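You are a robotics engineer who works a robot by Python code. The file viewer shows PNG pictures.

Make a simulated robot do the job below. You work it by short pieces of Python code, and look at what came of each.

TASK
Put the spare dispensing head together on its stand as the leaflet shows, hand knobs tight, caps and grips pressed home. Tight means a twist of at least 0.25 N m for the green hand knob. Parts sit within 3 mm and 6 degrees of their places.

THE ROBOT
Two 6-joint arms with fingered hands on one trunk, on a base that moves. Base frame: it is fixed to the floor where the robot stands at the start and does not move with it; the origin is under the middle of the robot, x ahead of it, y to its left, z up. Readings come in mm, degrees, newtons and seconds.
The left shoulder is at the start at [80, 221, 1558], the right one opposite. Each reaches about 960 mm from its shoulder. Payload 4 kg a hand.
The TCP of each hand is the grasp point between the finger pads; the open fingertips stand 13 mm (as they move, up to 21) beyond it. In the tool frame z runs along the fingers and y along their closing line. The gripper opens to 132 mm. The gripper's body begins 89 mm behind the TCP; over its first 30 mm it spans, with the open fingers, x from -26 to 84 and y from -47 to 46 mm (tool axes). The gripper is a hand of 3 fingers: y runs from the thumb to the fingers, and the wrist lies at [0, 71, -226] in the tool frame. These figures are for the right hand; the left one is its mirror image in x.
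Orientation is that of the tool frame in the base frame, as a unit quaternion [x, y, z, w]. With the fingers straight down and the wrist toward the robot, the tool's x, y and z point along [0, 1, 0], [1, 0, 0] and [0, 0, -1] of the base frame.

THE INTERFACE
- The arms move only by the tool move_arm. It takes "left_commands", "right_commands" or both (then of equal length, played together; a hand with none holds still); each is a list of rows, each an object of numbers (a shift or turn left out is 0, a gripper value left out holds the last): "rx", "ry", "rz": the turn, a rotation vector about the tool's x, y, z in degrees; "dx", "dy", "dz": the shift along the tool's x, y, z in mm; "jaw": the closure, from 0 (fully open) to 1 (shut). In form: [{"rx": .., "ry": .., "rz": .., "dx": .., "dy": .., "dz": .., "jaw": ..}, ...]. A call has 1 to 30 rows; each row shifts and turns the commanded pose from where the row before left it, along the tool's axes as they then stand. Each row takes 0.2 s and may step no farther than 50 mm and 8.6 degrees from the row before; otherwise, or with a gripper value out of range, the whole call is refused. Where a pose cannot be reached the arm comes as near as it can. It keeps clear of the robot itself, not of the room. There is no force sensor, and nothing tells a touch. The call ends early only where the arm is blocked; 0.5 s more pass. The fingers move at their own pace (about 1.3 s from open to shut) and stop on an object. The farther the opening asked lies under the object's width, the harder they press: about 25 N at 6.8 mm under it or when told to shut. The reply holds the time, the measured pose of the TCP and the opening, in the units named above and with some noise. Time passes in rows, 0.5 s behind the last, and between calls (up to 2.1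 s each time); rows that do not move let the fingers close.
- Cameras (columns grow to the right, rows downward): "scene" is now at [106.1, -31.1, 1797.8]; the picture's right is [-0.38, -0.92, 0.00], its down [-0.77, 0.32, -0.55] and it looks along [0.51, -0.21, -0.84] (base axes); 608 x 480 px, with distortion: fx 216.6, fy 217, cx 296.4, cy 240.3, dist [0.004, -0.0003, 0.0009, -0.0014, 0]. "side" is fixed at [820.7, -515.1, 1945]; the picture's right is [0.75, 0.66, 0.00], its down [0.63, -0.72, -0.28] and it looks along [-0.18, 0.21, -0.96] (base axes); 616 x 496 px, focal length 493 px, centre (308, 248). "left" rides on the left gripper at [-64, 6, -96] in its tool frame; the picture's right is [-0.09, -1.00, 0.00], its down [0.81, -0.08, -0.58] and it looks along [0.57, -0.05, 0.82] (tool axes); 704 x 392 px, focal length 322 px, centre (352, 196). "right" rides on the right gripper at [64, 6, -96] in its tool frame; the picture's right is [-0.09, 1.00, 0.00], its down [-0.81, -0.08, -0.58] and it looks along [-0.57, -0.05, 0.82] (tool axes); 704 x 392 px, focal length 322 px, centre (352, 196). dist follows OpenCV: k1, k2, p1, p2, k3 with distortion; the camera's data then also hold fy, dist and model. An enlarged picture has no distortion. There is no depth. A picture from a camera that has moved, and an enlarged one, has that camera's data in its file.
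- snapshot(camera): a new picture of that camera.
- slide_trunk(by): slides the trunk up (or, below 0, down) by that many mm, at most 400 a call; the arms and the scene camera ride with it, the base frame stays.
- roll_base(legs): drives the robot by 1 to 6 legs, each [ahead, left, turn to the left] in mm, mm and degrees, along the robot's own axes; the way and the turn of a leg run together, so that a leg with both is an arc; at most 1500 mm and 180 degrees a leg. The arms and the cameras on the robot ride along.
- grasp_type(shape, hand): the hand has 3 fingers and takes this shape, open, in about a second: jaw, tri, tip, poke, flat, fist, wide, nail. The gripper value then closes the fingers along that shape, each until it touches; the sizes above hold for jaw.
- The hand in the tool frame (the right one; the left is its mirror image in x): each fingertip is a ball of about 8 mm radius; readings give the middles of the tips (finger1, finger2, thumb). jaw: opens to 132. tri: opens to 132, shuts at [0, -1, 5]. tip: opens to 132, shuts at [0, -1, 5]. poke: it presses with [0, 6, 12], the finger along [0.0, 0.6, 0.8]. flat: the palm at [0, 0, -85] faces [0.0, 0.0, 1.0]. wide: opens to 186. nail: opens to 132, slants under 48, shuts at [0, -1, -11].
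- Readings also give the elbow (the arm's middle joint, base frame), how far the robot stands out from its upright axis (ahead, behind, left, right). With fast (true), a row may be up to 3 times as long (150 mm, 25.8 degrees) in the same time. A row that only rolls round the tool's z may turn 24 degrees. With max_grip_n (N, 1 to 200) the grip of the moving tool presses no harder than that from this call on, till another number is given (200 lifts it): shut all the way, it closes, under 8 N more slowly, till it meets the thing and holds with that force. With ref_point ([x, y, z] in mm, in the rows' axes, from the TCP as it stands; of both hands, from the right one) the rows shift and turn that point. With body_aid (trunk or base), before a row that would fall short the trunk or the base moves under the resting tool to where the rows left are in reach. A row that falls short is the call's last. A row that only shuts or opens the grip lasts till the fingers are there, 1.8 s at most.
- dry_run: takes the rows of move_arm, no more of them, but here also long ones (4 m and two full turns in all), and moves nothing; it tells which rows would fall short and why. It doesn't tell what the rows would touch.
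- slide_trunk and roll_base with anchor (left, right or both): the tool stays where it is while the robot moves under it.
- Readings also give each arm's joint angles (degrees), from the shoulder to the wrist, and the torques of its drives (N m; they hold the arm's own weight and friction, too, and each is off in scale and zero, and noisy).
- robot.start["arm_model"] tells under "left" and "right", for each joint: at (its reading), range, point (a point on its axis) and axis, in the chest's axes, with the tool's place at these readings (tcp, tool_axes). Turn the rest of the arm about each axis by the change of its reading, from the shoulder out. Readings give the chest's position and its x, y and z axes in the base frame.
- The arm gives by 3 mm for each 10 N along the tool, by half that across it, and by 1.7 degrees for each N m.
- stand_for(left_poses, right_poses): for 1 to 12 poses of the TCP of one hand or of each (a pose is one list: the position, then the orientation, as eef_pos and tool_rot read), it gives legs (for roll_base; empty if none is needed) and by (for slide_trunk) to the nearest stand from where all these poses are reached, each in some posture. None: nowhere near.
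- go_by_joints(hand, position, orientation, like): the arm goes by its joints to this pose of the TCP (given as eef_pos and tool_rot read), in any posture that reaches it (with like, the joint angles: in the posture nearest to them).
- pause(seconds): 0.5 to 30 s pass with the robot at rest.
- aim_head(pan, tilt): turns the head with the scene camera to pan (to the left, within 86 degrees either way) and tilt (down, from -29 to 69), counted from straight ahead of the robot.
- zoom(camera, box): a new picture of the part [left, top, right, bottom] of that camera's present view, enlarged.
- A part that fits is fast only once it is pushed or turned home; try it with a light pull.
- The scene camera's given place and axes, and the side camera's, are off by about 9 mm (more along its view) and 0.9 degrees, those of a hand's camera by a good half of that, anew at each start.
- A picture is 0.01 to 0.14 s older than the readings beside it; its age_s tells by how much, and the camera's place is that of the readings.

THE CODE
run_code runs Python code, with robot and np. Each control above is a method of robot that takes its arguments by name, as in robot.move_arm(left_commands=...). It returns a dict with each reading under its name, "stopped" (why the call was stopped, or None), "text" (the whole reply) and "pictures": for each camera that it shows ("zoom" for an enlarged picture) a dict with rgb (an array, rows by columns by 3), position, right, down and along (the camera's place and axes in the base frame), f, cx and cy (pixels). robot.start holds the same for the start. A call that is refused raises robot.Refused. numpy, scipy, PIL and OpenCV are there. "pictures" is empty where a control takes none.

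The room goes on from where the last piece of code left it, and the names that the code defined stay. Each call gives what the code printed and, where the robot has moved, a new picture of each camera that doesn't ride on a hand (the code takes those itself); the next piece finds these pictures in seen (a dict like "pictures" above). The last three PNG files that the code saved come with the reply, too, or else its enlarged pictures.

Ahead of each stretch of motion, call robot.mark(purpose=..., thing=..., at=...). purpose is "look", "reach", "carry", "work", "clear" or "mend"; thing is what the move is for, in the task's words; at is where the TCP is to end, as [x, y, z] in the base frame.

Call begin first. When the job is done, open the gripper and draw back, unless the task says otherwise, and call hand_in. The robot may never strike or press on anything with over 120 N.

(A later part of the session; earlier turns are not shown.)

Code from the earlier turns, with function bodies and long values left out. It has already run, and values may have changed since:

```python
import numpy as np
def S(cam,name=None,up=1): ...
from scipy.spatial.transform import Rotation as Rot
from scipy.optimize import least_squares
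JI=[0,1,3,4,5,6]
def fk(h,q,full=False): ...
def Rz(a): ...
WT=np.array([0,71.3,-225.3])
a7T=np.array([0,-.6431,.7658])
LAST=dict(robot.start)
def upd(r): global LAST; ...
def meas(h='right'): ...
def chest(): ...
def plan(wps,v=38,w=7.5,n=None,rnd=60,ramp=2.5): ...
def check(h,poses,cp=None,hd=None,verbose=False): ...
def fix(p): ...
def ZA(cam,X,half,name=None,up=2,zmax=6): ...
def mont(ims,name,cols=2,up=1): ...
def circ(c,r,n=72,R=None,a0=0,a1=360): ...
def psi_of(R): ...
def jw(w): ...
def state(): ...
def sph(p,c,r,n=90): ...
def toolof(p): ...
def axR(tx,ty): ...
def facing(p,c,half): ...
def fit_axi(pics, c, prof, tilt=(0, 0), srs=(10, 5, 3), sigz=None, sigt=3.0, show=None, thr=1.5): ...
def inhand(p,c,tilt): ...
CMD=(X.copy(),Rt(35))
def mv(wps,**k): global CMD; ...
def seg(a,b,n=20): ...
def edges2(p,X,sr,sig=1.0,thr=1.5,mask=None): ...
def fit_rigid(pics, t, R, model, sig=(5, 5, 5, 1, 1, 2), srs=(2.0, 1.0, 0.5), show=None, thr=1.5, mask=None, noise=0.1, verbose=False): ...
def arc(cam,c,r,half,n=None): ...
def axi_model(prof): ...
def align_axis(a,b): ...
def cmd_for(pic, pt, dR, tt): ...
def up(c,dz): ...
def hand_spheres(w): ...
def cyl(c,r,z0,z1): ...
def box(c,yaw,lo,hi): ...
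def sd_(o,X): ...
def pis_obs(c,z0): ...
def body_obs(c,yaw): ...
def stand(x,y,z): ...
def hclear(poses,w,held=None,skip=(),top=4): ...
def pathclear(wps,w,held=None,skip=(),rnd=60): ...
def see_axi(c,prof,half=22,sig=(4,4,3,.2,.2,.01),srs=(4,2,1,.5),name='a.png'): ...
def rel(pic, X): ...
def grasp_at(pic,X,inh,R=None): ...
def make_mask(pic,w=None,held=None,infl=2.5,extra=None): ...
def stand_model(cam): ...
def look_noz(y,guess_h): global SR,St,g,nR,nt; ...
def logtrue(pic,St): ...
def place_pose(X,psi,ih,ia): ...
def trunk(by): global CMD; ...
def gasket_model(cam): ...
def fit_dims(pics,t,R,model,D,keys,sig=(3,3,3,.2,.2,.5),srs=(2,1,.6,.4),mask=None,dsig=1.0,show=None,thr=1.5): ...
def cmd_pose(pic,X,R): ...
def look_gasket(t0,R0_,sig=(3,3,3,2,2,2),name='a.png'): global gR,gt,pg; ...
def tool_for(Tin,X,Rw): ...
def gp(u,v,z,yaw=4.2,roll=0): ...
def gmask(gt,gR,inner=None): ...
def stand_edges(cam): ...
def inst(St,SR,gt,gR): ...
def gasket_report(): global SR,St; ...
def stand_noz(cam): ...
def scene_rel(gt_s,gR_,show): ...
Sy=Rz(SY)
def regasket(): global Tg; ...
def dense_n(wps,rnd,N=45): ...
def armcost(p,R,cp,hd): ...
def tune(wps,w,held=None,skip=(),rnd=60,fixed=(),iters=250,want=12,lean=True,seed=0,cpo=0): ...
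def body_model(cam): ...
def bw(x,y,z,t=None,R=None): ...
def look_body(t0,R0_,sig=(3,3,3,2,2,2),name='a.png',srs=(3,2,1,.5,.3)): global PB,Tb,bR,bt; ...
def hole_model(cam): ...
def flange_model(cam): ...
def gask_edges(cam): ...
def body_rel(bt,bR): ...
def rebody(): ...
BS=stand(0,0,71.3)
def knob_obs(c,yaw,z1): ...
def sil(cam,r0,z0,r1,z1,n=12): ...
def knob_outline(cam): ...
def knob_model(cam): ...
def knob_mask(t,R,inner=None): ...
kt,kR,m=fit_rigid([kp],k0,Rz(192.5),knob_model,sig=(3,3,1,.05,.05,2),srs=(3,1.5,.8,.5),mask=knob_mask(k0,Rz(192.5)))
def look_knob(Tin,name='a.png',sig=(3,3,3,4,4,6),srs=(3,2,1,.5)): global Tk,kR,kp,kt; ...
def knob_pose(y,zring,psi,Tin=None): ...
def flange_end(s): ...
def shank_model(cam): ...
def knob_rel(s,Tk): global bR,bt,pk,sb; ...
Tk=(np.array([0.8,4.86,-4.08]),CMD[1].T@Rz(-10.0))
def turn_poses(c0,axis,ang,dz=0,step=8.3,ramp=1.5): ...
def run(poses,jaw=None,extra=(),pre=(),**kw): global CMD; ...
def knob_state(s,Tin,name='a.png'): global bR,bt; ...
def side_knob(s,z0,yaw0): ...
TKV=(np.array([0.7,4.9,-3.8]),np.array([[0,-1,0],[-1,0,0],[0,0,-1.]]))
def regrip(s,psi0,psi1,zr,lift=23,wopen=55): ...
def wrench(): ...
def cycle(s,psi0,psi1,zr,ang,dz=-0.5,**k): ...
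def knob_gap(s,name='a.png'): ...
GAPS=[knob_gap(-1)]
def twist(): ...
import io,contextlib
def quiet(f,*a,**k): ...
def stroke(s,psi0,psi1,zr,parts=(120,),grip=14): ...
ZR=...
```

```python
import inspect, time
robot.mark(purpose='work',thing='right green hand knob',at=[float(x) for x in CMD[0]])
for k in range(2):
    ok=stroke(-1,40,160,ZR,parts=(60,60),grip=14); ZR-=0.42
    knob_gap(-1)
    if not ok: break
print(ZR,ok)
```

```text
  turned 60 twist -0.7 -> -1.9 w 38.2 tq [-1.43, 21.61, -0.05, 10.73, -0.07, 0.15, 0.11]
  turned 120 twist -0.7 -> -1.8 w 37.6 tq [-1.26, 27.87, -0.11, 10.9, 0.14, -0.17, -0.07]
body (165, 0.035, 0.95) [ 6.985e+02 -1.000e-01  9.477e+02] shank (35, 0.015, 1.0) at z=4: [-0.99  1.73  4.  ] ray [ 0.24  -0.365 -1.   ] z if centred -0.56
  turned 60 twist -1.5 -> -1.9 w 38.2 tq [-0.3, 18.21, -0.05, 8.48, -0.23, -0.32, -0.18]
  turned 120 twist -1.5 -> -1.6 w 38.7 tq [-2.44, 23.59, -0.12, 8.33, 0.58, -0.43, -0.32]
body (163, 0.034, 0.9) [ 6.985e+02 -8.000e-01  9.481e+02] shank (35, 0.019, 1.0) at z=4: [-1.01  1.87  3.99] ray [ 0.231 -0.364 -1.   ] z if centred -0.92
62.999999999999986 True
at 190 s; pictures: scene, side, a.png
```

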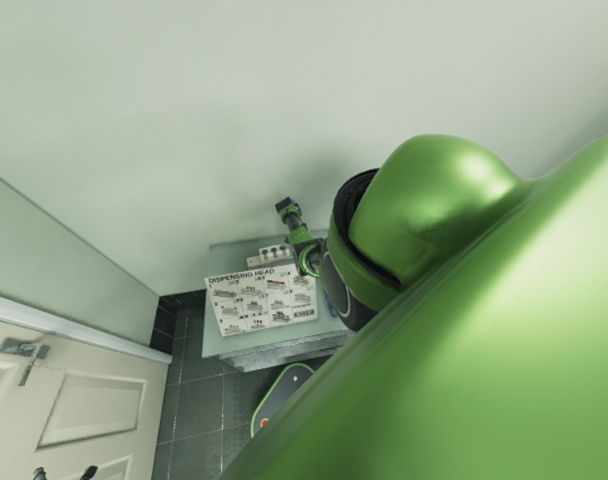

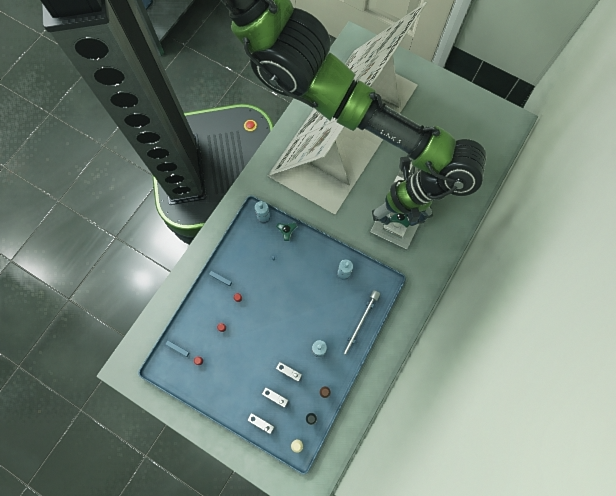

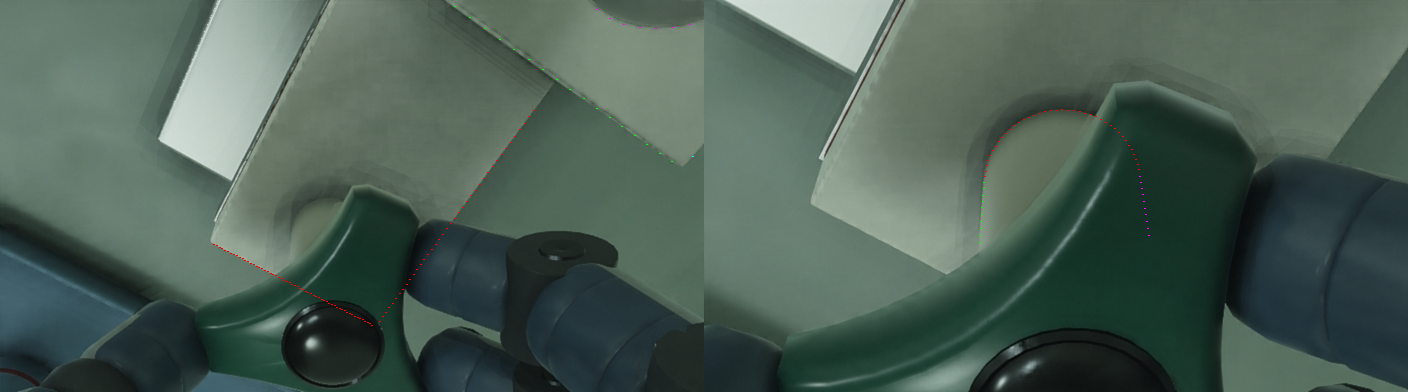

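```python
for k in range(2):
    ok=stroke(-1,40,160,ZR,parts=(60,60),grip=14); ZR-=0.40
    knob_gap(-1)
    if not ok: break
print(ZR,ok)
```

```text
turned 60 twist -0.7 -> -2.3 w 38.3 tq [-1.43, 20.0, -0.11, 9.46, -0.06, 0.02, 0.07]
  turned 120 twist -0.7 -> -2.7 w 34.1 tq [-1.96, 24.17, -0.15, 8.89, 0.05, -0.11, -0.07]
body (166, 0.023, 0.96) [6.991e+02 2.000e-01 9.473e+02] shank (34, 0.029, 1.0) at z=4: [-1.36  2.1   4.  ] ray [ 0.237 -0.364 -1.   ] z if centred -1.76
  turned 60 twist -0.2 -> -2.4 w 34.4 tq [-2.72, 21.14, -0.08, 10.24, 0.0, -0.06, 0.08]
  turned 120 twist -0.2 -> -3.8 w 34.7 tq [-3.22, 24.94, -0.12, 9.1, 0.86, -0.31, -0.21]
body (159, 0.039, 0.95) [699.4  -1.  948.5] shank (33, 0.02, 1.0) at z=4: [-1.81  2.3   4.  ] ray [ 0.238 -0.363 -1.   ] z if centred -2.72
62.19999999999999 True
at 213 s; pictures: scene, side, a.png
```

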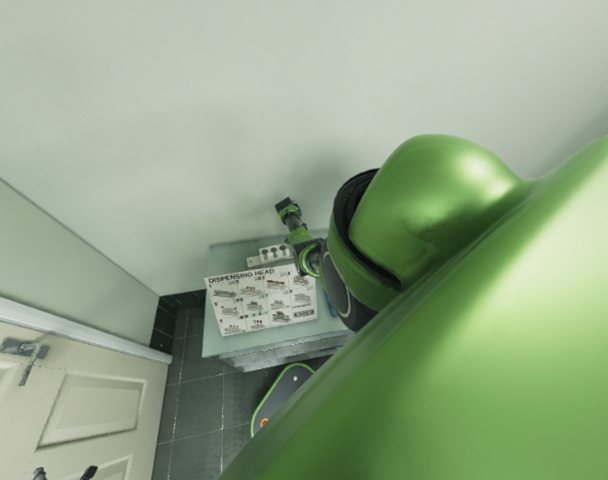

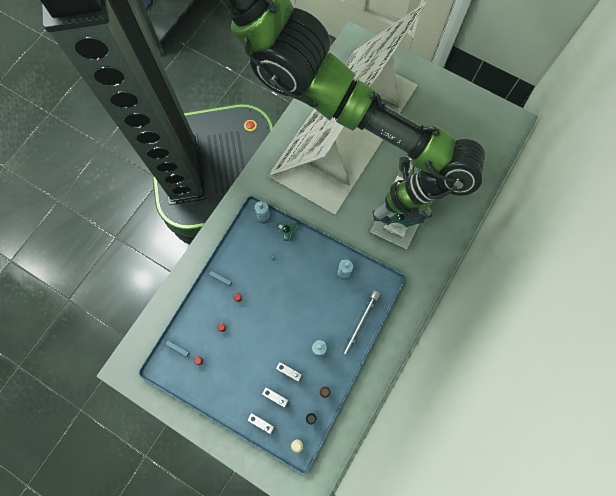

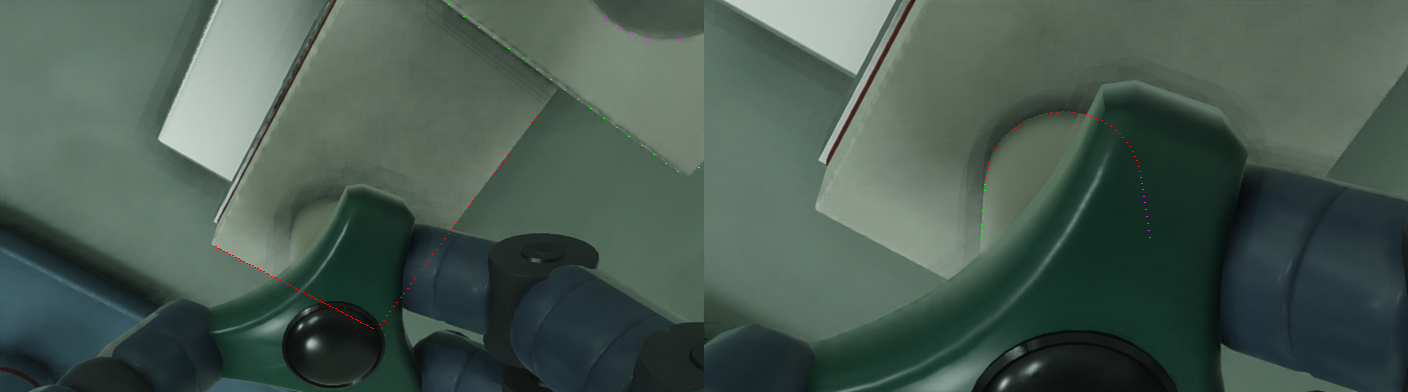

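```python
im=look_knob(TKV,name=None,sig=(2,2,2,2,2,15),srs=(3,2,.8,.4))
state()
a=ZA('side',stand(0,-122,30),40); b=ZA('right',stand(15,-122,10),25); 
mont([im,S('right'),a['rgb'][50:442],b],'a.png',2,1)
```

```text
knob [ 728.7  -118.42  939.46] yaw [-125.     0.9   -0.3] axis [-0.01   0.014  1.   ] (120, 0.073, 0.87) in tool [ 2.83  5.23 -4.51] twist -94.7
t 213.4 tcp [ 727.7 -124.3  935.4] uv [ 695.1 -248.5  935.4] psi 40.39 zaxis [ 0.0035 -0.014  -0.9999] w 34.7 tips [[12.7, 22.6, 4.2], [-11.4, 26.7, 3.9], [-0.4, -23.1, 3.1]] 
 q [36.5, 30.0, 0.0, 47.2, -23.9, -110.0, -36.5] tq [-3.22, 24.94, -0.12, 9.1, 0.86, -0.31, -0.21] chest z 1581.3
at 213 s; pictures: a.png
```

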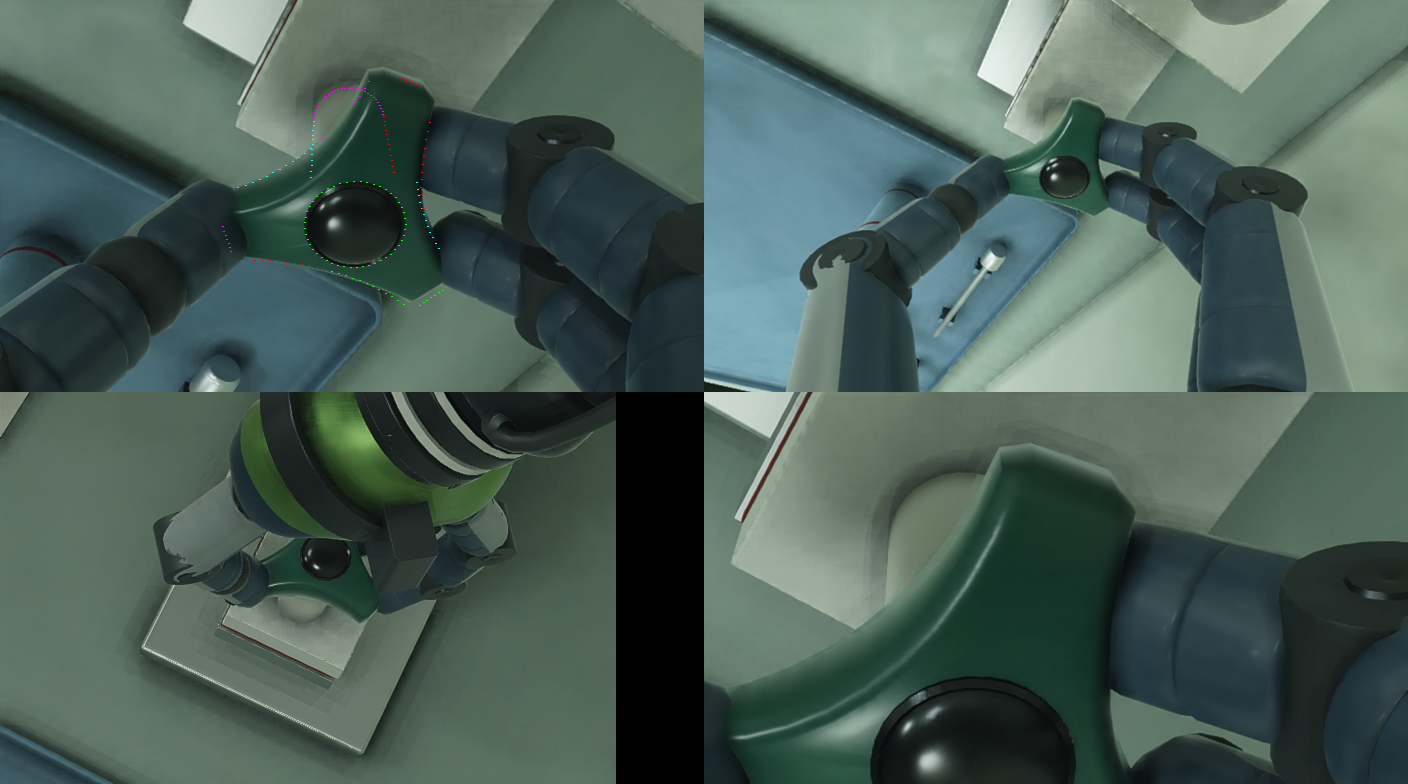

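```python
def stroke2(s,psi0,psi1,zr,parts,grip,lim=7):
    quiet(run,regrip(s,psi0,psi1,zr),pre=[dict(jaw=jw(55))],extra=[dict(jaw=1.0)],max_grip_n=grip)
    tw0=quiet(twist); done=0; print('  gripped twist',round(tw0,1),Tk[0].round(1),'w',LAST['right_width'],'tq',LAST['right_joint torques'][3:])
    return turn_parts(s,parts,lim)
def turn_parts(s,parts,lim=7):
    done=0
    for a in parts:
        quiet(run,turn_poses(CMD,stand(0,s*122,0),-a,-0.4*a/120)); done+=a
        tw=quiet(twist); e=np.degrees(Rot.from_matrix(meas()[1]@CMD[1].T).as_rotvec())
        print('  turned',done,'psi',round(psi_of(CMD[1]),1),'twist',round(tw,1),Tk[0].round(1),'w',LAST['right_width'],'tq',LAST['right_joint torques'][3:],'off',(meas()[0]-CMD[0]).round(1),e.round(2))
        if abs(tw)>lim: return False
    return True
ok=stroke2(-1,40,160,ZR,(30,30,30,30),22,lim=6)
im=look_knob(TKV,name=None,sig=(2,2,2,2,2,15),srs=(3,2,.8,.4))
a=ZA('side',stand(0,-122,30),40); mont([im,a['rgb'][50:442]],'a.png',2,1); print(ok)
```

```text
gripped twist -2.9 [-2.2  7.2  2.3] w 39.0 tq [10.51, -0.24, 0.31, -0.02]
  turned 30 psi 130.0 twist -6.4 [ 1.6  6.7 -1.8] w 38.9 tq [9.75, -0.04, -0.21, 0.3] off [ 3.2 -0.1  1.3] [-0.1  -0.05  0.69]
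knob [ 731.34 -119.63  937.74] yaw [-32.1   0.4  -0.5] axis [-0.012 -0.001  1.   ] (89, 0.085, 0.81) in tool [ 1.9   6.66 -2.41] twist -97.2
False
at 222 s; pictures: scene, side, a.png
```

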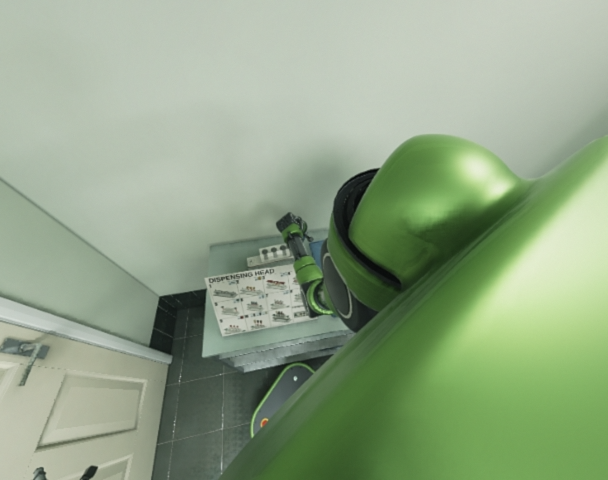

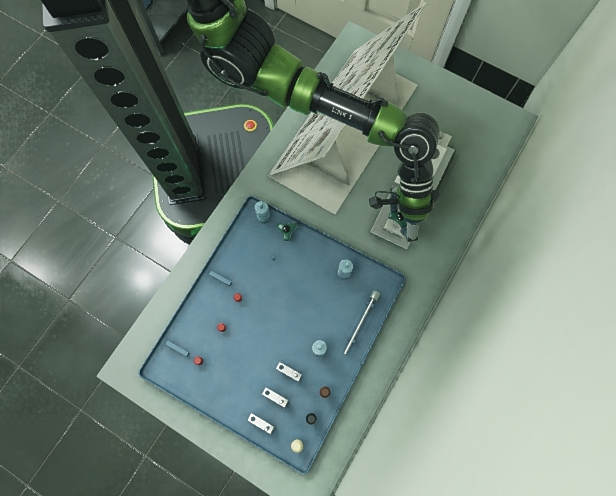

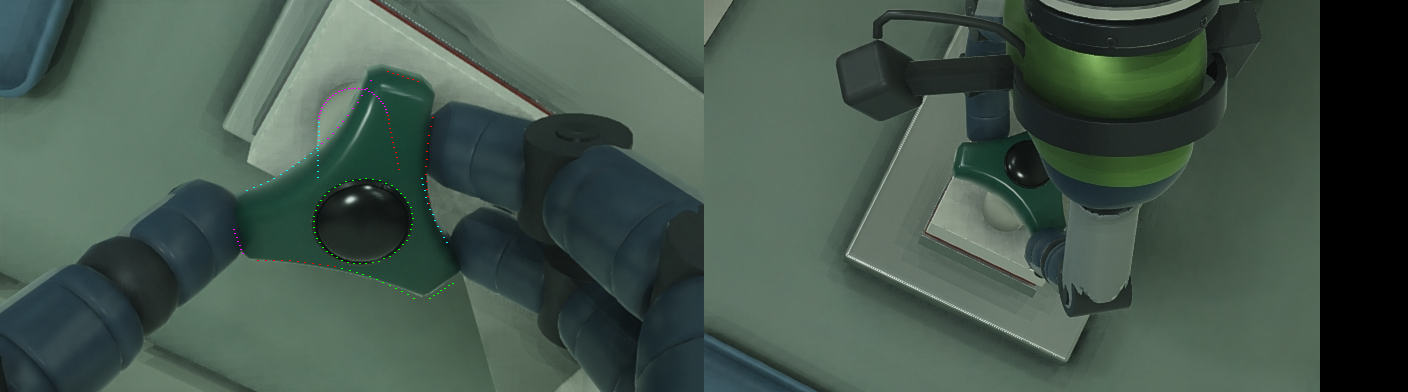

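```python
def side_body(show=None):
    a=[ZA('side',stand(0,-122,10),40),ZA('side',stand(0,100,30),40)]
    return a
A0=side_body()
def avg(n=4):
    T=[];E=[];Pp=[]
    for i in range(n):
        if i: quiet(lambda:upd(robot.pause(seconds=0.5)))
        T.append(LAST['right_joint torques']);E.append(np.degrees(Rot.from_matrix(meas()[1]@CMD[1].T).as_rotvec()));Pp.append(meas()[0]-CMD[0])
    print('  avg tq',np.mean(T,0).round(2),'sd7',np.std(T,0)[6].round(2),'rot',np.mean(E,0).round(2),'off',np.mean(Pp,0).round(1))
avg(3)
quiet(run,turn_poses(CMD,stand(0,-122,0),-14,0),jaw=1.0,max_grip_n=40)
tw=twist(); print(tw,LAST['right_width']); avg(3)
A1=side_body()
im=look_knob(TKV,name=None,sig=(2,2,2,2,2,15),srs=(3,2,.8,.4))
d=np.clip(128+2*(A1[0]['rgb'].astype(int)-A0[0]['rgb']),0,255).astype(np.uint8)
mont([im,A1[0]['rgb'][50:442],d[50:442],A1[1]['rgb'][50:442]],'a.png',2,1)
```

```text
avg tq [-1.21 16.9  -0.1   9.94 -0.   -0.16  0.3 ] sd7 0.0 rot [-0.14  0.02  0.69] off [ 3.2 -0.1  1.3]
knob [ 729.86 -119.78  937.56] yaw [-44.6   0.3  -0.2] axis [-0.007 -0.001  1.   ] (97, 0.071, 0.85) in tool [ 2.14  6.36 -2.84] twist -98.4
-7.64341817091686 38.3
  avg tq [-0.98 16.95 -0.08  9.15  0.04 -0.3   0.31] sd7 0.0 rot [ 0.08 -0.13  0.85] off [3.8 0.3 2.4]
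knob [ 729.57 -119.92  938.09] yaw [-44.7   0.4  -0.2] axis [-0.008 -0.003  1.   ] (100, 0.054, 0.87) in tool [ 2.42  6.36 -3.38] twist -98.5
at 225 s; pictures: scene, side, a.png
```

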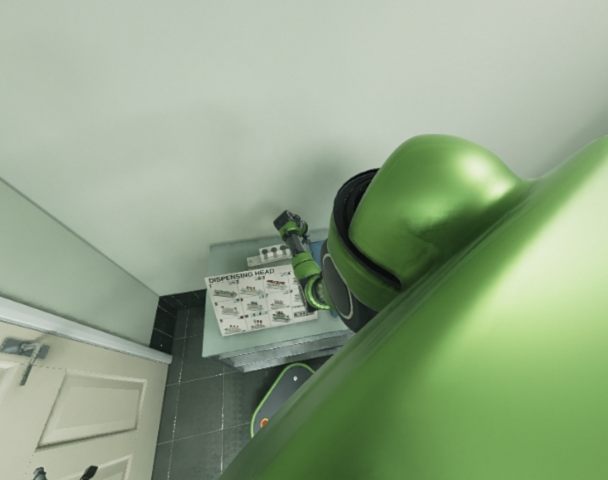

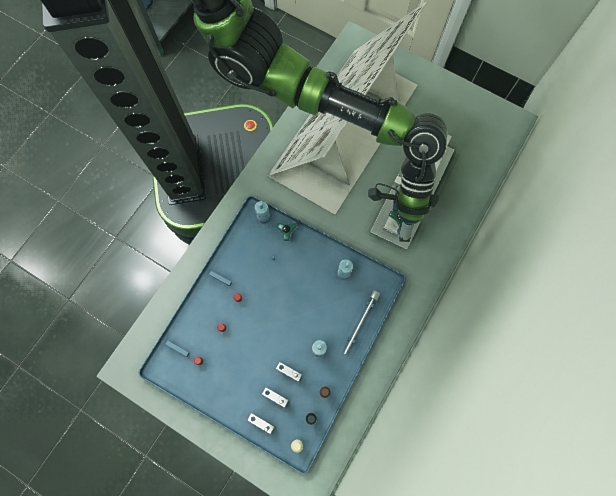

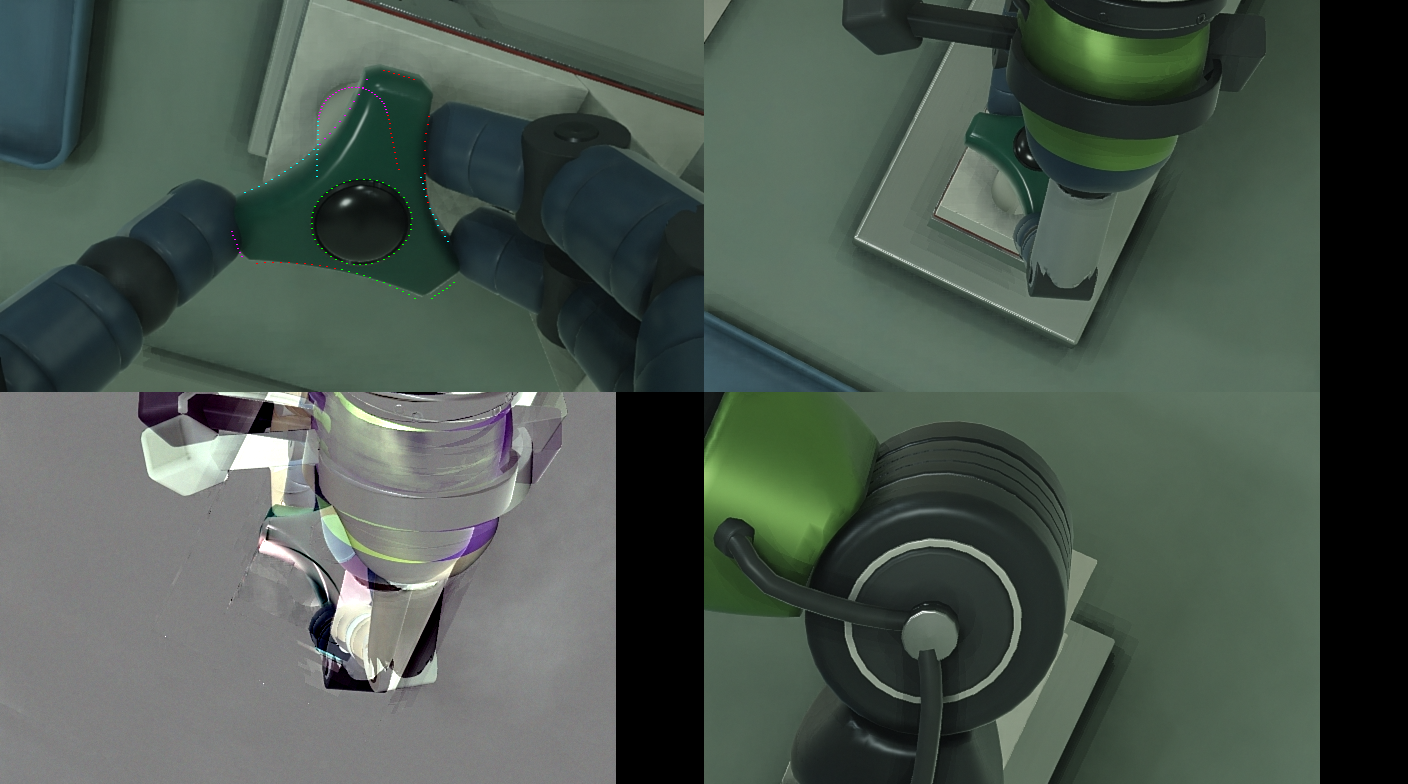

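```python
def kyaw(): return Rot.from_matrix(kR).as_euler('ZXY',degrees=True)[0]
def tighten(s,a,shift=(0,0,0)):
    y0=kyaw(); ps=turn_poses(CMD,stand(0,s*122,0),-a,0); n=len(ps)
    ps=[(p+np.array(shift)*(i+1)/n,R) for i,(p,R) in enumerate(ps)]
    quiet(run,ps,jaw=1.0,max_grip_n=40)
    quiet(look_knob,Tk,name=None,sig=(1.5,1.5,1.5,.5,.5,15),srs=(3,2,.8,.4)); tw=np.degrees(np.arctan2(Tk[1][1,0],Tk[1][0,0]))+90.8
    e=np.degrees(Rot.from_matrix(meas()[1]@CMD[1].T).as_rotvec())
    print('hand',a,'knob',round((y0-kyaw()+180)%360-180,1),'psi',round(psi_of(CMD[1]),1),'twist',round(tw,1),Tk[0].round(1),'w',LAST['right_width'],'tq',LAST['right_joint torques'][3:],'off',(meas()[0]-CMD[0]).round(1),e.round(2))
    return tw
tighten(-1,22,(1.5,0,0.8))
A2=side_body()
im=look_knob(Tk,name=None,sig=(2,2,2,2,2,15),srs=(3,2,.8,.4))
d=np.clip(128+2*(A2[0]['rgb'].astype(int)-A0[0]['rgb']),0,255).astype(np.uint8)
mont([im,d[50:442]],'a.png',2,1)
```

```text
Traceback (most recent call last):
  File "code91", line 6, in quiet
    with contextlib.redirect_stdout(io.StringIO()) as b: r=f(*a,**k)
                                                           ~^^^^^^^^
  File "code85", line 7, in run
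    rows=list(pre)+torows(*CMD,poses,jaw)+list(extra); print('rows',len(rows),check('right',poses))
                                                                              ~~~~~^^^^^^^^^^^^^^^
  File "code17", line 53, in check
    s=ik(h,p,R,cp,hd)
  File "code12", line 19, in ik
    q2=base-al-A1; q4=base+be-A2-q2
       ~~~~~~~^~~
TypeError: unsupported operand type(s) for -: 'float' and 'dict'
at 225 s; pictures: none, as the robot has not moved
```

```python
SB0=A0; SB1=A1
A1=np.degrees(np.arctan2(39,375));A2=np.degrees(np.arctan2(-37.2,342.1))
_SAFE={k:globals()[k] for k in ['A1','A2','L1','L2','WT','a7T','BOARD','BOARDE','BP','BS','CH','Csc','Csd','KP','MOUNT_R','MOUNT_t','P','SC','SY','Sy','TK0','TKV','V0','VB','nU','nV','S','Z','ZA','ZT','up','box','cyl','arc','seg','sil','circ','rel','go','mv','run','plan','clear','check','info','fix','corr','proj','draw','dense','stand','state','trunk','twist','tune','edges','margin','level','ray','bp','onz','jw','meas','chest','upd','quiet','mont','Rt','Rz','Ry','Rx','UV']}
def guard():
    for k,v in _SAFE.items():
        if globals()[k] is not v: print('restored',k); globals()[k]=v
print(check('right',[CMD]))
tighten(-1,22,(1.5,0,0.8))
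SB2=side_body()
im=look_knob(Tk,name=None,sig=(2,2,2,2,2,15),srs=(3,2,.8,.4))
d=np.clip(128+2*(SB2[0]['rgb'].astype(int)-SB0[0]['rgb']),0,255).astype(np.uint8)
mont([im,d[50:442]],'a.png',2,1)
```

```text
{'D': 631, 'm': 40, 'b': 40, 'w': 113, 'dq': 0, 'q6': -75}
hand 22 knob 16.7 psi 94.0 twist -12.9 [ 5.5  6.2 -4. ] w 37.8 tq [8.8, 0.22, -0.77, 0.0] off [4.7 1.5 2. ] [-0.07 -0.36  1.08]
knob [ 729.06 -120.26  938.07] yaw [-55.9   2.2   3.3] axis [ 0.001 -0.069  0.998] (74, 0.086, 0.81) in tool [ 5.98  5.6  -2.6 ] twist -109.2
at 226 s; pictures: scene, side, a.png
```

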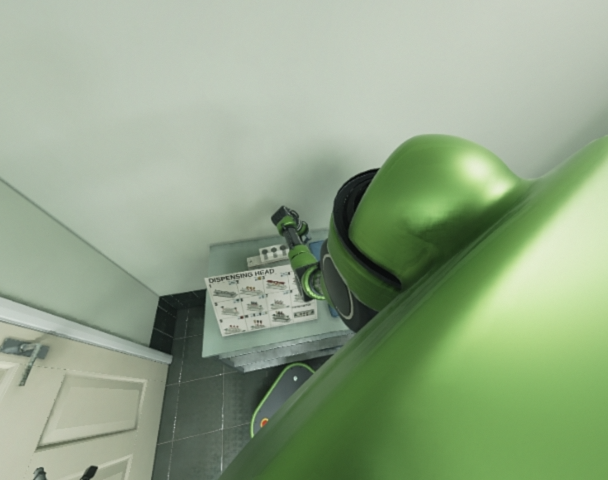

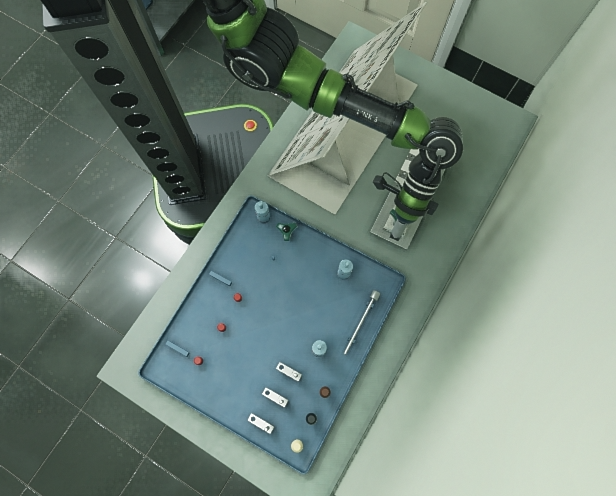

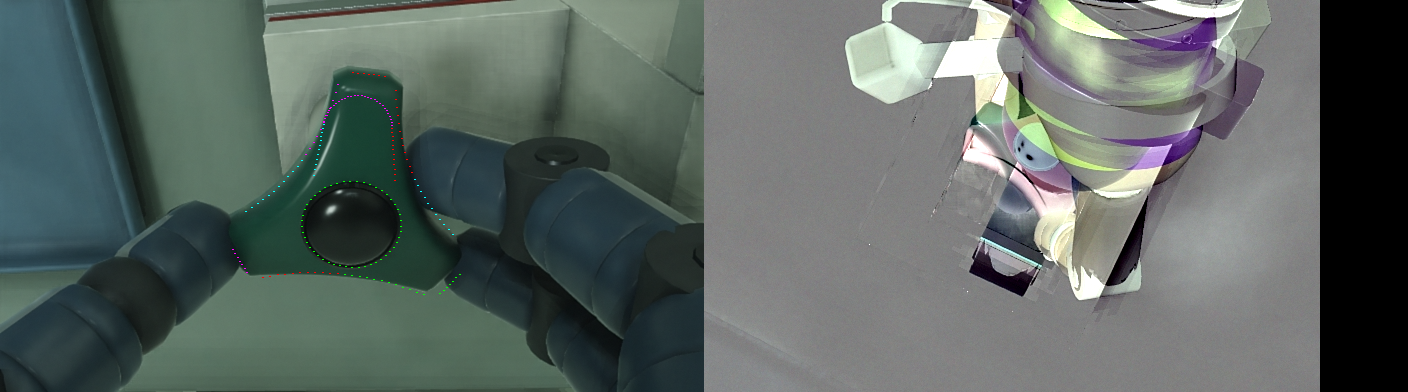

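```python
print(a7T,WT)
q0=np.array(LAST['right_joint angles']); tq0=np.array(LAST['right_joint torques']); m0=meas()
quiet(look_knob,Tk,name=None,sig=(2,2,2,.1,.1,15),srs=(3,2,.8,.4)); print('yaw loaded',kyaw(),Tk[0])
robot.mark(purpose='clear',thing='right green hand knob',at=[float(x) for x in CMD[0]])
upd(robot.move_arm(right_commands=[dict(jaw=jw(58))])); state()
m1=meas(); print('spring back',(m1[0]-m0[0]).round(1),np.degrees(Rot.from_matrix(m1[1]@m0[1].T).as_rotvec()).round(2),'dtq',(np.array(LAST['right_joint torques'])-tq0).round(2),'off',(m1[0]-CMD[0]).round(1))
Tn=(m1[1].T@(stand(0,-122,61.6)-m1[0]),m1[1].T@Rz(-54))
im=look_knob(Tn,name=None,sig=(2,2,2,.1,.1,15),srs=(4,3,2,.8,.4)); print(kyaw())
mont([im,S('right')],'a.png',2,1)
```

```text
[ 0.     -0.6431  0.7658] [   0.    71.3 -225.3]
yaw loaded -56.681265691918966 [ 7.70143897  5.39136429 -5.03529561]
t 227.7 tcp [ 734. -120.  941.] uv [ 702.1 -245.4  941. ] psi 94.27 zaxis [ 0.005   0.0087 -0.9999] w 58.8 tips [[11.9, 35.8, 6.0], [-11.9, 38.2, 5.0], [-0.4, -38.5, 3.8]] 
 q [33.6, 19.4, 0.0, 64.7, -39.5, -87.7, -82.8] tq [-0.84, 15.9, -0.13, 6.62, -0.13, 0.17, 0.03] chest z 1580.5
spring back [-2.4  2.1  4.1] [ 0.57  0.07 -0.81] dtq [ 1.55 -2.99 -0.03 -2.18 -0.35  0.94  0.03] off [2.3 3.6 6.1]
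knob [ 731.25 -119.71  936.34] yaw [-58.9  -0.2  -0.5] axis [-0.002  0.009  1.   ] (94, 0.097, 0.78) in tool [3.1  3.57 3.38] twist -107.0
-58.87836077607361
at 228 s; pictures: scene, side, a.png
```

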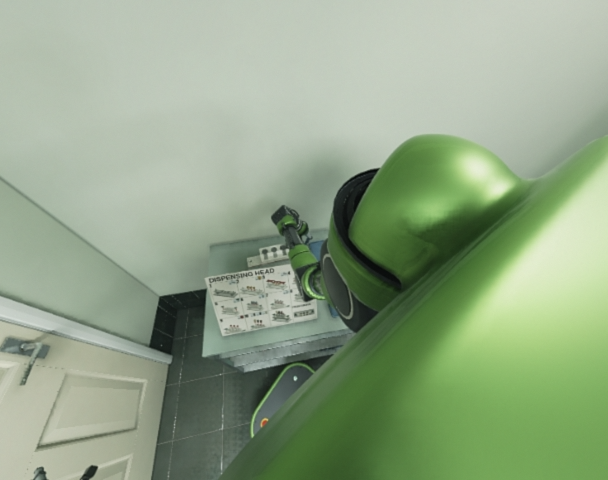

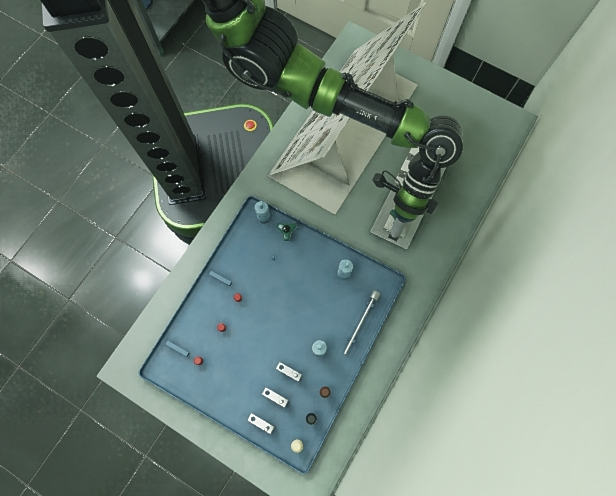

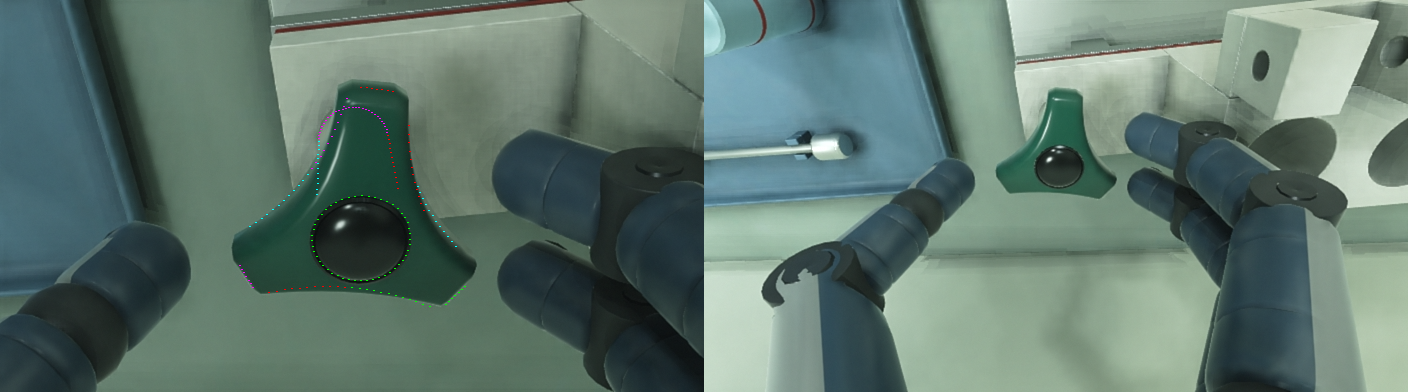

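```python
def jac(q7):
    q=np.array(q7)[JI]; pos,Rt_,pts,axs=fk('right',q,True)
    J=np.array([np.r_[Rt_.T@np.cross(a,(pos+Rt_@np.array([0,5,0])-p)/1000),Rt_.T@a] for p,a in zip(pts,axs)])  # rows: joint; cols: tool F, T
    return J
def solve_wrench(q7,dtq):
    J=jac(q7); sg=np.array([1,2.,1,.2,.2,.1]); pr=np.array([15,15,20,.15,.15,2.])
    A_=np.r_[J/sg[:,None],np.diag(1/pr)]; b_=np.r_[np.array(dtq)[JI]/sg,np.zeros(6)]
    x=np.linalg.lstsq(A_,b_,rcond=None)[0]; return x.round(2),np.sqrt(np.diag(np.linalg.inv(A_.T@A_))).round(2)
print(jac(q0).round(3)); print(solve_wrench(q0,tq0-np.array(LAST['right_joint torques'])))
p_,R_=fk('right',np.array(LAST['right_joint angles'])[JI]); cp,hd=chest(); print('fk',cp+Rz(hd)@p_,meas()[0],CMD[0])
```

```text
[[ 0.038 -0.496  0.001  0.006  0.003  1.   ]
 [-0.645  0.035 -0.489 -0.057 -0.998  0.004]
 [-0.303  0.016 -0.331 -0.057 -0.998  0.004]
 [ 0.021  0.224  0.065 -0.991  0.057  0.119]
 [-0.214  0.027  0.008 -0.12  -0.76  -0.638]
 [-0.095  0.     0.     0.    -0.643  0.766]]
(array([ 3.35,  3.91, -9.66,  0.  ,  0.  ,  0.38]), array([0.98, 1.11, 2.4 , 0.14, 0.15, 0.13]))
fk [ 733.96227271 -122.28539076  942.06200159] [ 734. -120.  941.] [ 731.67095668 -123.55189766  934.93770823]
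at 228 s; pictures: none, as the robot has not moved
```

```python
upd(robot.pause(seconds=1.0)); state(); print((meas()[0]-CMD[0]).round(1))
r=robot.dry_run(right_commands=[dict(dz=-1.0)]); print(r['text'][:600]); print([k for k in r.keys()])
```

```text
t 228.7 tcp [ 733.9 -120.9  939.8] uv [ 701.8 -246.3  939.8] psi 94.03 zaxis [ 0.003   0.0084 -1.    ] w 58.4 tips [[11.9, 35.8, 6.0], [-11.3, 36.3, 5.1], [-0.4, -38.5, 3.8]] 
 q [33.6, 19.4, 0.0, 64.6, -39.5, -87.6, -82.9] tq [-0.95, 16.72, -0.09, 7.17, -0.11, 0.18, 0.05] chest z 1580.5
[2.2 2.7 4.9]
every row is in reach
right fingertips at the last pose, as now bent (base frame): [[714.0, -89.0, 933.0], [737.0, -82.0, 933.0], [744.0, -158.0, 935.0]]
['stopped', 'text', 'every row is in reach', 'right fingertips at the last pose, as now bent (base frame)', 'pictures']
at 229 s; pictures: scene, side
```

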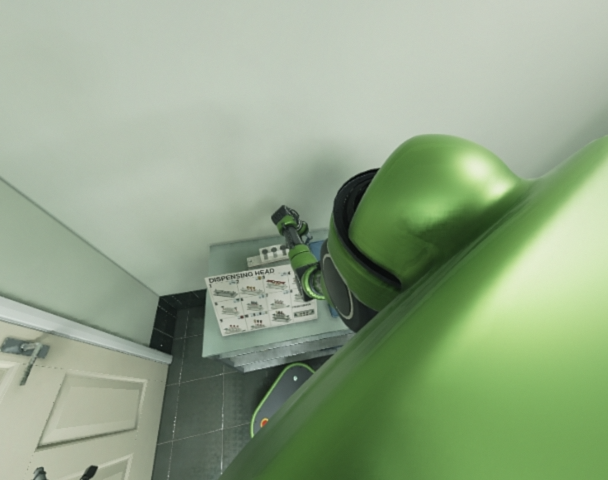

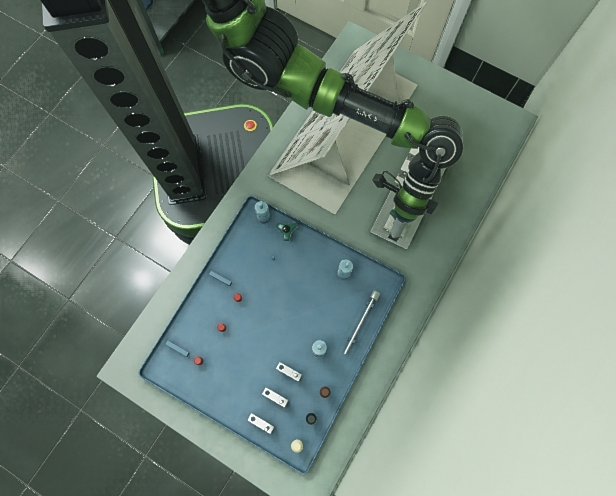

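```python
def true_cmd(n=14,L=0):
    rng=np.random.default_rng(1); tips=np.array(LAST['right_fingertips']); R=CMD[1]; E=[]
    for i in range(n):
        d=rng.uniform(-1.5,1.5,3)+[0,0,-L]
        r=robot.dry_run(right_commands=[dict(dx=float(d[0]),dy=float(d[1]),dz=float(d[2]))])
        W=np.array(r['right fingertips at the last pose, as now bent (base frame)']); E.append(W-(tips+d)@R.T)
    return np.mean(E,0)
e=true_cmd(); print(e.round(2),e.mean(0).round(2),'meas',meas()[0],'CMD',CMD[0])
cp,hd=chest(); p_,R_=fk('right',np.array(LAST['right_joint angles'])[JI]); print(cp+Rz(hd)@p_)
```

```text
[[ 734.67 -120.95  938.17]
 [ 735.28 -120.18  937.27]
 [ 734.21 -120.68  937.54]] [ 734.72 -120.61  937.66] meas [ 733.9 -120.9  939.8] CMD [ 731.67095668 -123.55189766  934.93770823]
[ 734.06687968 -122.29019704  941.46669806]
at 229 s; pictures: scene, side
```

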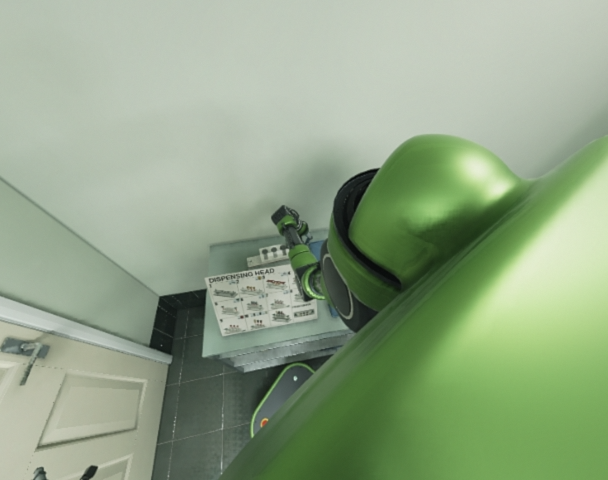

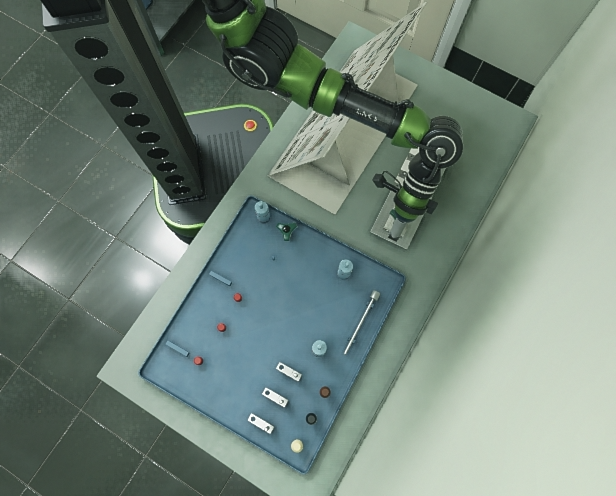

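```python
def sync(n=24,verbose=True):
    global CMD
    rng=np.random.default_rng(2); tips0=np.array(LAST['right_fingertips']); D=[]
    for i in range(n*3):
        d=np.r_[rng.uniform(-40,40,2),rng.uniform(-40,15)]; rv=rng.uniform(-1,1,3)*[12,12,25]
        r=robot.dry_run(right_commands=[dict(dx=float(d[0]),dy=float(d[1]),dz=float(d[2]),rx=float(rv[0]),ry=float(rv[1]),rz=float(rv[2]))])
        if not r['text'].startswith('every row'): continue
        D.append((d,Rot.from_rotvec(np.radians(rv)).as_matrix(),np.array(r['right fingertips at the last pose, as now bent (base frame)'])))
        if len(D)>=n: break
    p0,R0_=meas()
    def f(x):
        R=Rot.from_rotvec(np.radians(x[3:6])).as_matrix()@R0_; tp=tips0+x[6:].reshape(3,3)
        return np.r_[np.concatenate([(p0+x[:3]+(d+tp@M.T)@R.T-W).ravel()/.29 for d,M,W in D]),x[6:]/.5]
    s=least_squares(f,np.zeros(15)); x=s.x; new=(p0+x[:3],Rot.from_rotvec(np.radians(x[3:6])).as_matrix()@R0_)
    if verbose: print('sync n',len(D),'rms',round(float(np.sqrt((s.fun**2).mean())),2),'drift',(new[0]-CMD[0]).round(2),np.degrees(Rot.from_matrix(new[1]@CMD[1].T).as_rotvec()).round(2),'meas-cmd',(-x[:6]).round(2))
    CMD=new
sync()
c=knob_pose(-122,61.8,114,TKV); print(c[0],CMD[0],hclear([c],58,skip=('knobR',)))
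robot.mark(purpose='work',thing='right green hand knob',at=[float(x) for x in c[0]])
ps=plan([CMD,c],38,7.5,None,60,1.5)
quiet(run,ps,extra=[dict(jaw=1.0)],max_grip_n=40)
Tk=(TKV[0].copy(),TKV[1].copy()); print('twist',twist(),LAST['right_width'],LAST['right_joint torques'])
sync()
tighten(-1,16); print(solve_wrench(LAST['right_joint angles'],np.array(LAST['right_joint torques'])-[-0.95,16.7,-0.09,7.2,-0.11,0.18,0.05]))
im=look_knob(Tk,name=None,sig=(2,2,2,.2,.2,15),srs=(3,2,.8,.4)); mont([im],'a.png',1,1)
```

```text
sync n 24 rms 0.93 drift [2.94 2.69 2.68] [-0.23 -0.32  0.06] meas-cmd [-0.71 -0.04  2.18  0.71  0.15 -0.03]
[ 731.62702296 -122.63815121  933.83770823] [ 734.61351264 -120.86344208  937.61694426] [('body', -0.5), ('stand', 28.7), ('tray', 100.7), ('pis2', 105.3)]
knob [ 730.67 -119.88  936.17] yaw [-57.4  -2.1  -0.3] axis [0.028 0.024 0.999] (83, 0.087, 0.77) in tool [-1.51  5.37 -4.46] twist -89.0
twist 1.8487663018928373 38.5 [0.68, 19.54, -0.12, 10.01, -0.6, 0.17, -0.04]
sync n 24 rms 0.98 drift [-0.09 -0.11 -0.23] [ 0.11  0.12 -0.01] meas-cmd [ 1.36 -0.86  0.39 -0.14 -0.01 -0.14]
hand 16 knob 17.9 psi 98.0 twist 3.8 [  2.1   5.6 -12. ] w 35.5 tq [14.63, -1.02, 1.95, 0.8] off [-4.3 -0.3 -1.4] [-0.11  0.5  -0.25]
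(array([-8.470e+00, -1.380e+00, -1.244e+01, -1.100e-01,  1.000e-02,
       -2.000e-02]), array([0.98, 1.12, 2.42, 0.14, 0.15, 0.13]))
knob [ 722.64 -121.06  945.17] yaw [-74.1  -2.7  -1.4] axis [0.038 0.036 0.999] (63, 0.122, 0.73) in tool [  2.05   5.55 -13.21] twist -88.2
at 233 s; pictures: scene, side, a.png
```

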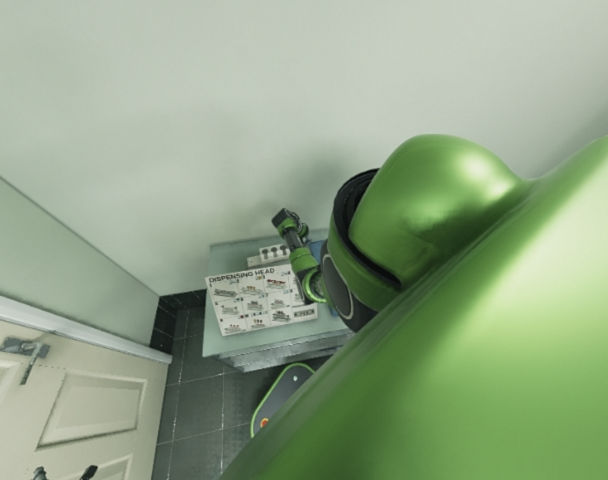

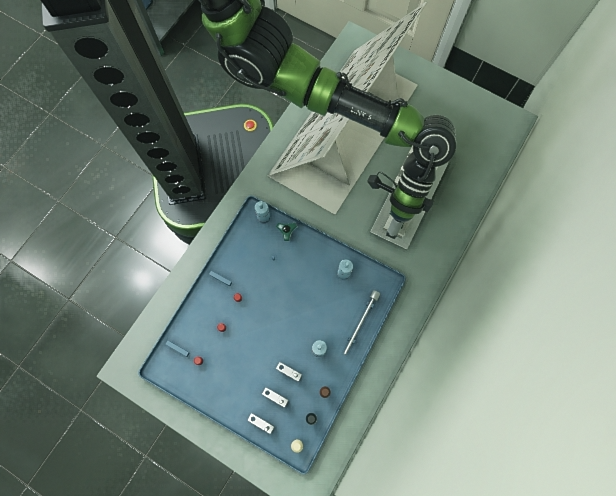

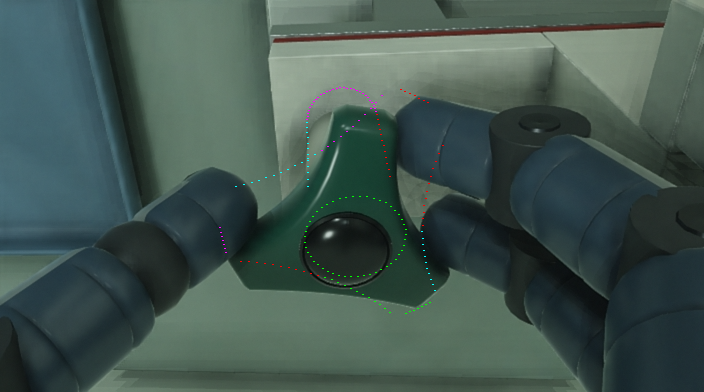

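```python
def knob_free(s,zr,yaws,name='a.png'):
    global kt,kR,Tk
    kp=ZA('right',stand(0,s*122,zr-14),40); t,R=toolof(kp); best=None
    for y in yaws:
        for dx in (-2,2):
            t0=stand(0,s*122,zr)+R[:,0]*dx; R0_=Rz(y); sh=[]
            a,b,m=fit_rigid([kp],t0,R0_,knob_model,sig=(3,3,1,.1,.1,15),srs=(4,3),mask=knob_mask(t0,R0_,make_mask(kp,infl=1)))
            a,b,m=fit_rigid([kp],a,b,knob_model,sig=(2,2,2,.1,.1,15),srs=(1.5,.8,.4),mask=knob_mask(a,b,make_mask(kp,infl=1)),show=sh)
            sc=m[0]*m[2]
            if best is None or sc>best[0]: best=(sc,a,b,m,sh[0])
    _,kt,kR,m,im=best; Tk=(R.T@(kt-t),R.T@kR)
    print('knob',kt.round(1),'yaw',round(kyaw(),1),m,'in tool',Tk[0].round(1),'twist',round(np.degrees(np.arctan2(Tk[1][1,0],Tk[1][0,0]))+90.8,1)); return im
im=knob_free(-1,61,(-58,-66)); state()
SB3=side_body(); d=np.clip(128+2*(SB3[0]['rgb'].astype(int)-SB0[0]['rgb']),0,255).astype(np.uint8)
mont([im,S('right'),SB3[0]['rgb'][50:442],d[50:442]],'a.png',2,1)
```

```text
knob [ 732.1 -120.4  935.6] yaw -57.8 (93, 0.061, 0.86) in tool [-7.2  3.3 -3.8] twist -13.7
t 232.8 tcp [ 726.1 -123.8  932.2] uv [ 693.7 -247.8  932.2] psi 97.74 zaxis [-1.020e-02  4.000e-04 -9.999e-01] w 35.5 tips [[12.1, 22.5, 4.1], [-11.8, 28.0, 5.1], [0.3, -22.6, 1.9]] 
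 q [33.4, 17.9, 0.0, 65.5, -40.0, -85.6, -85.6] tq [1.4, 28.99, -0.18, 14.63, -1.02, 1.95, 0.8] chest z 1580.8
at 233 s; pictures: a.png
```

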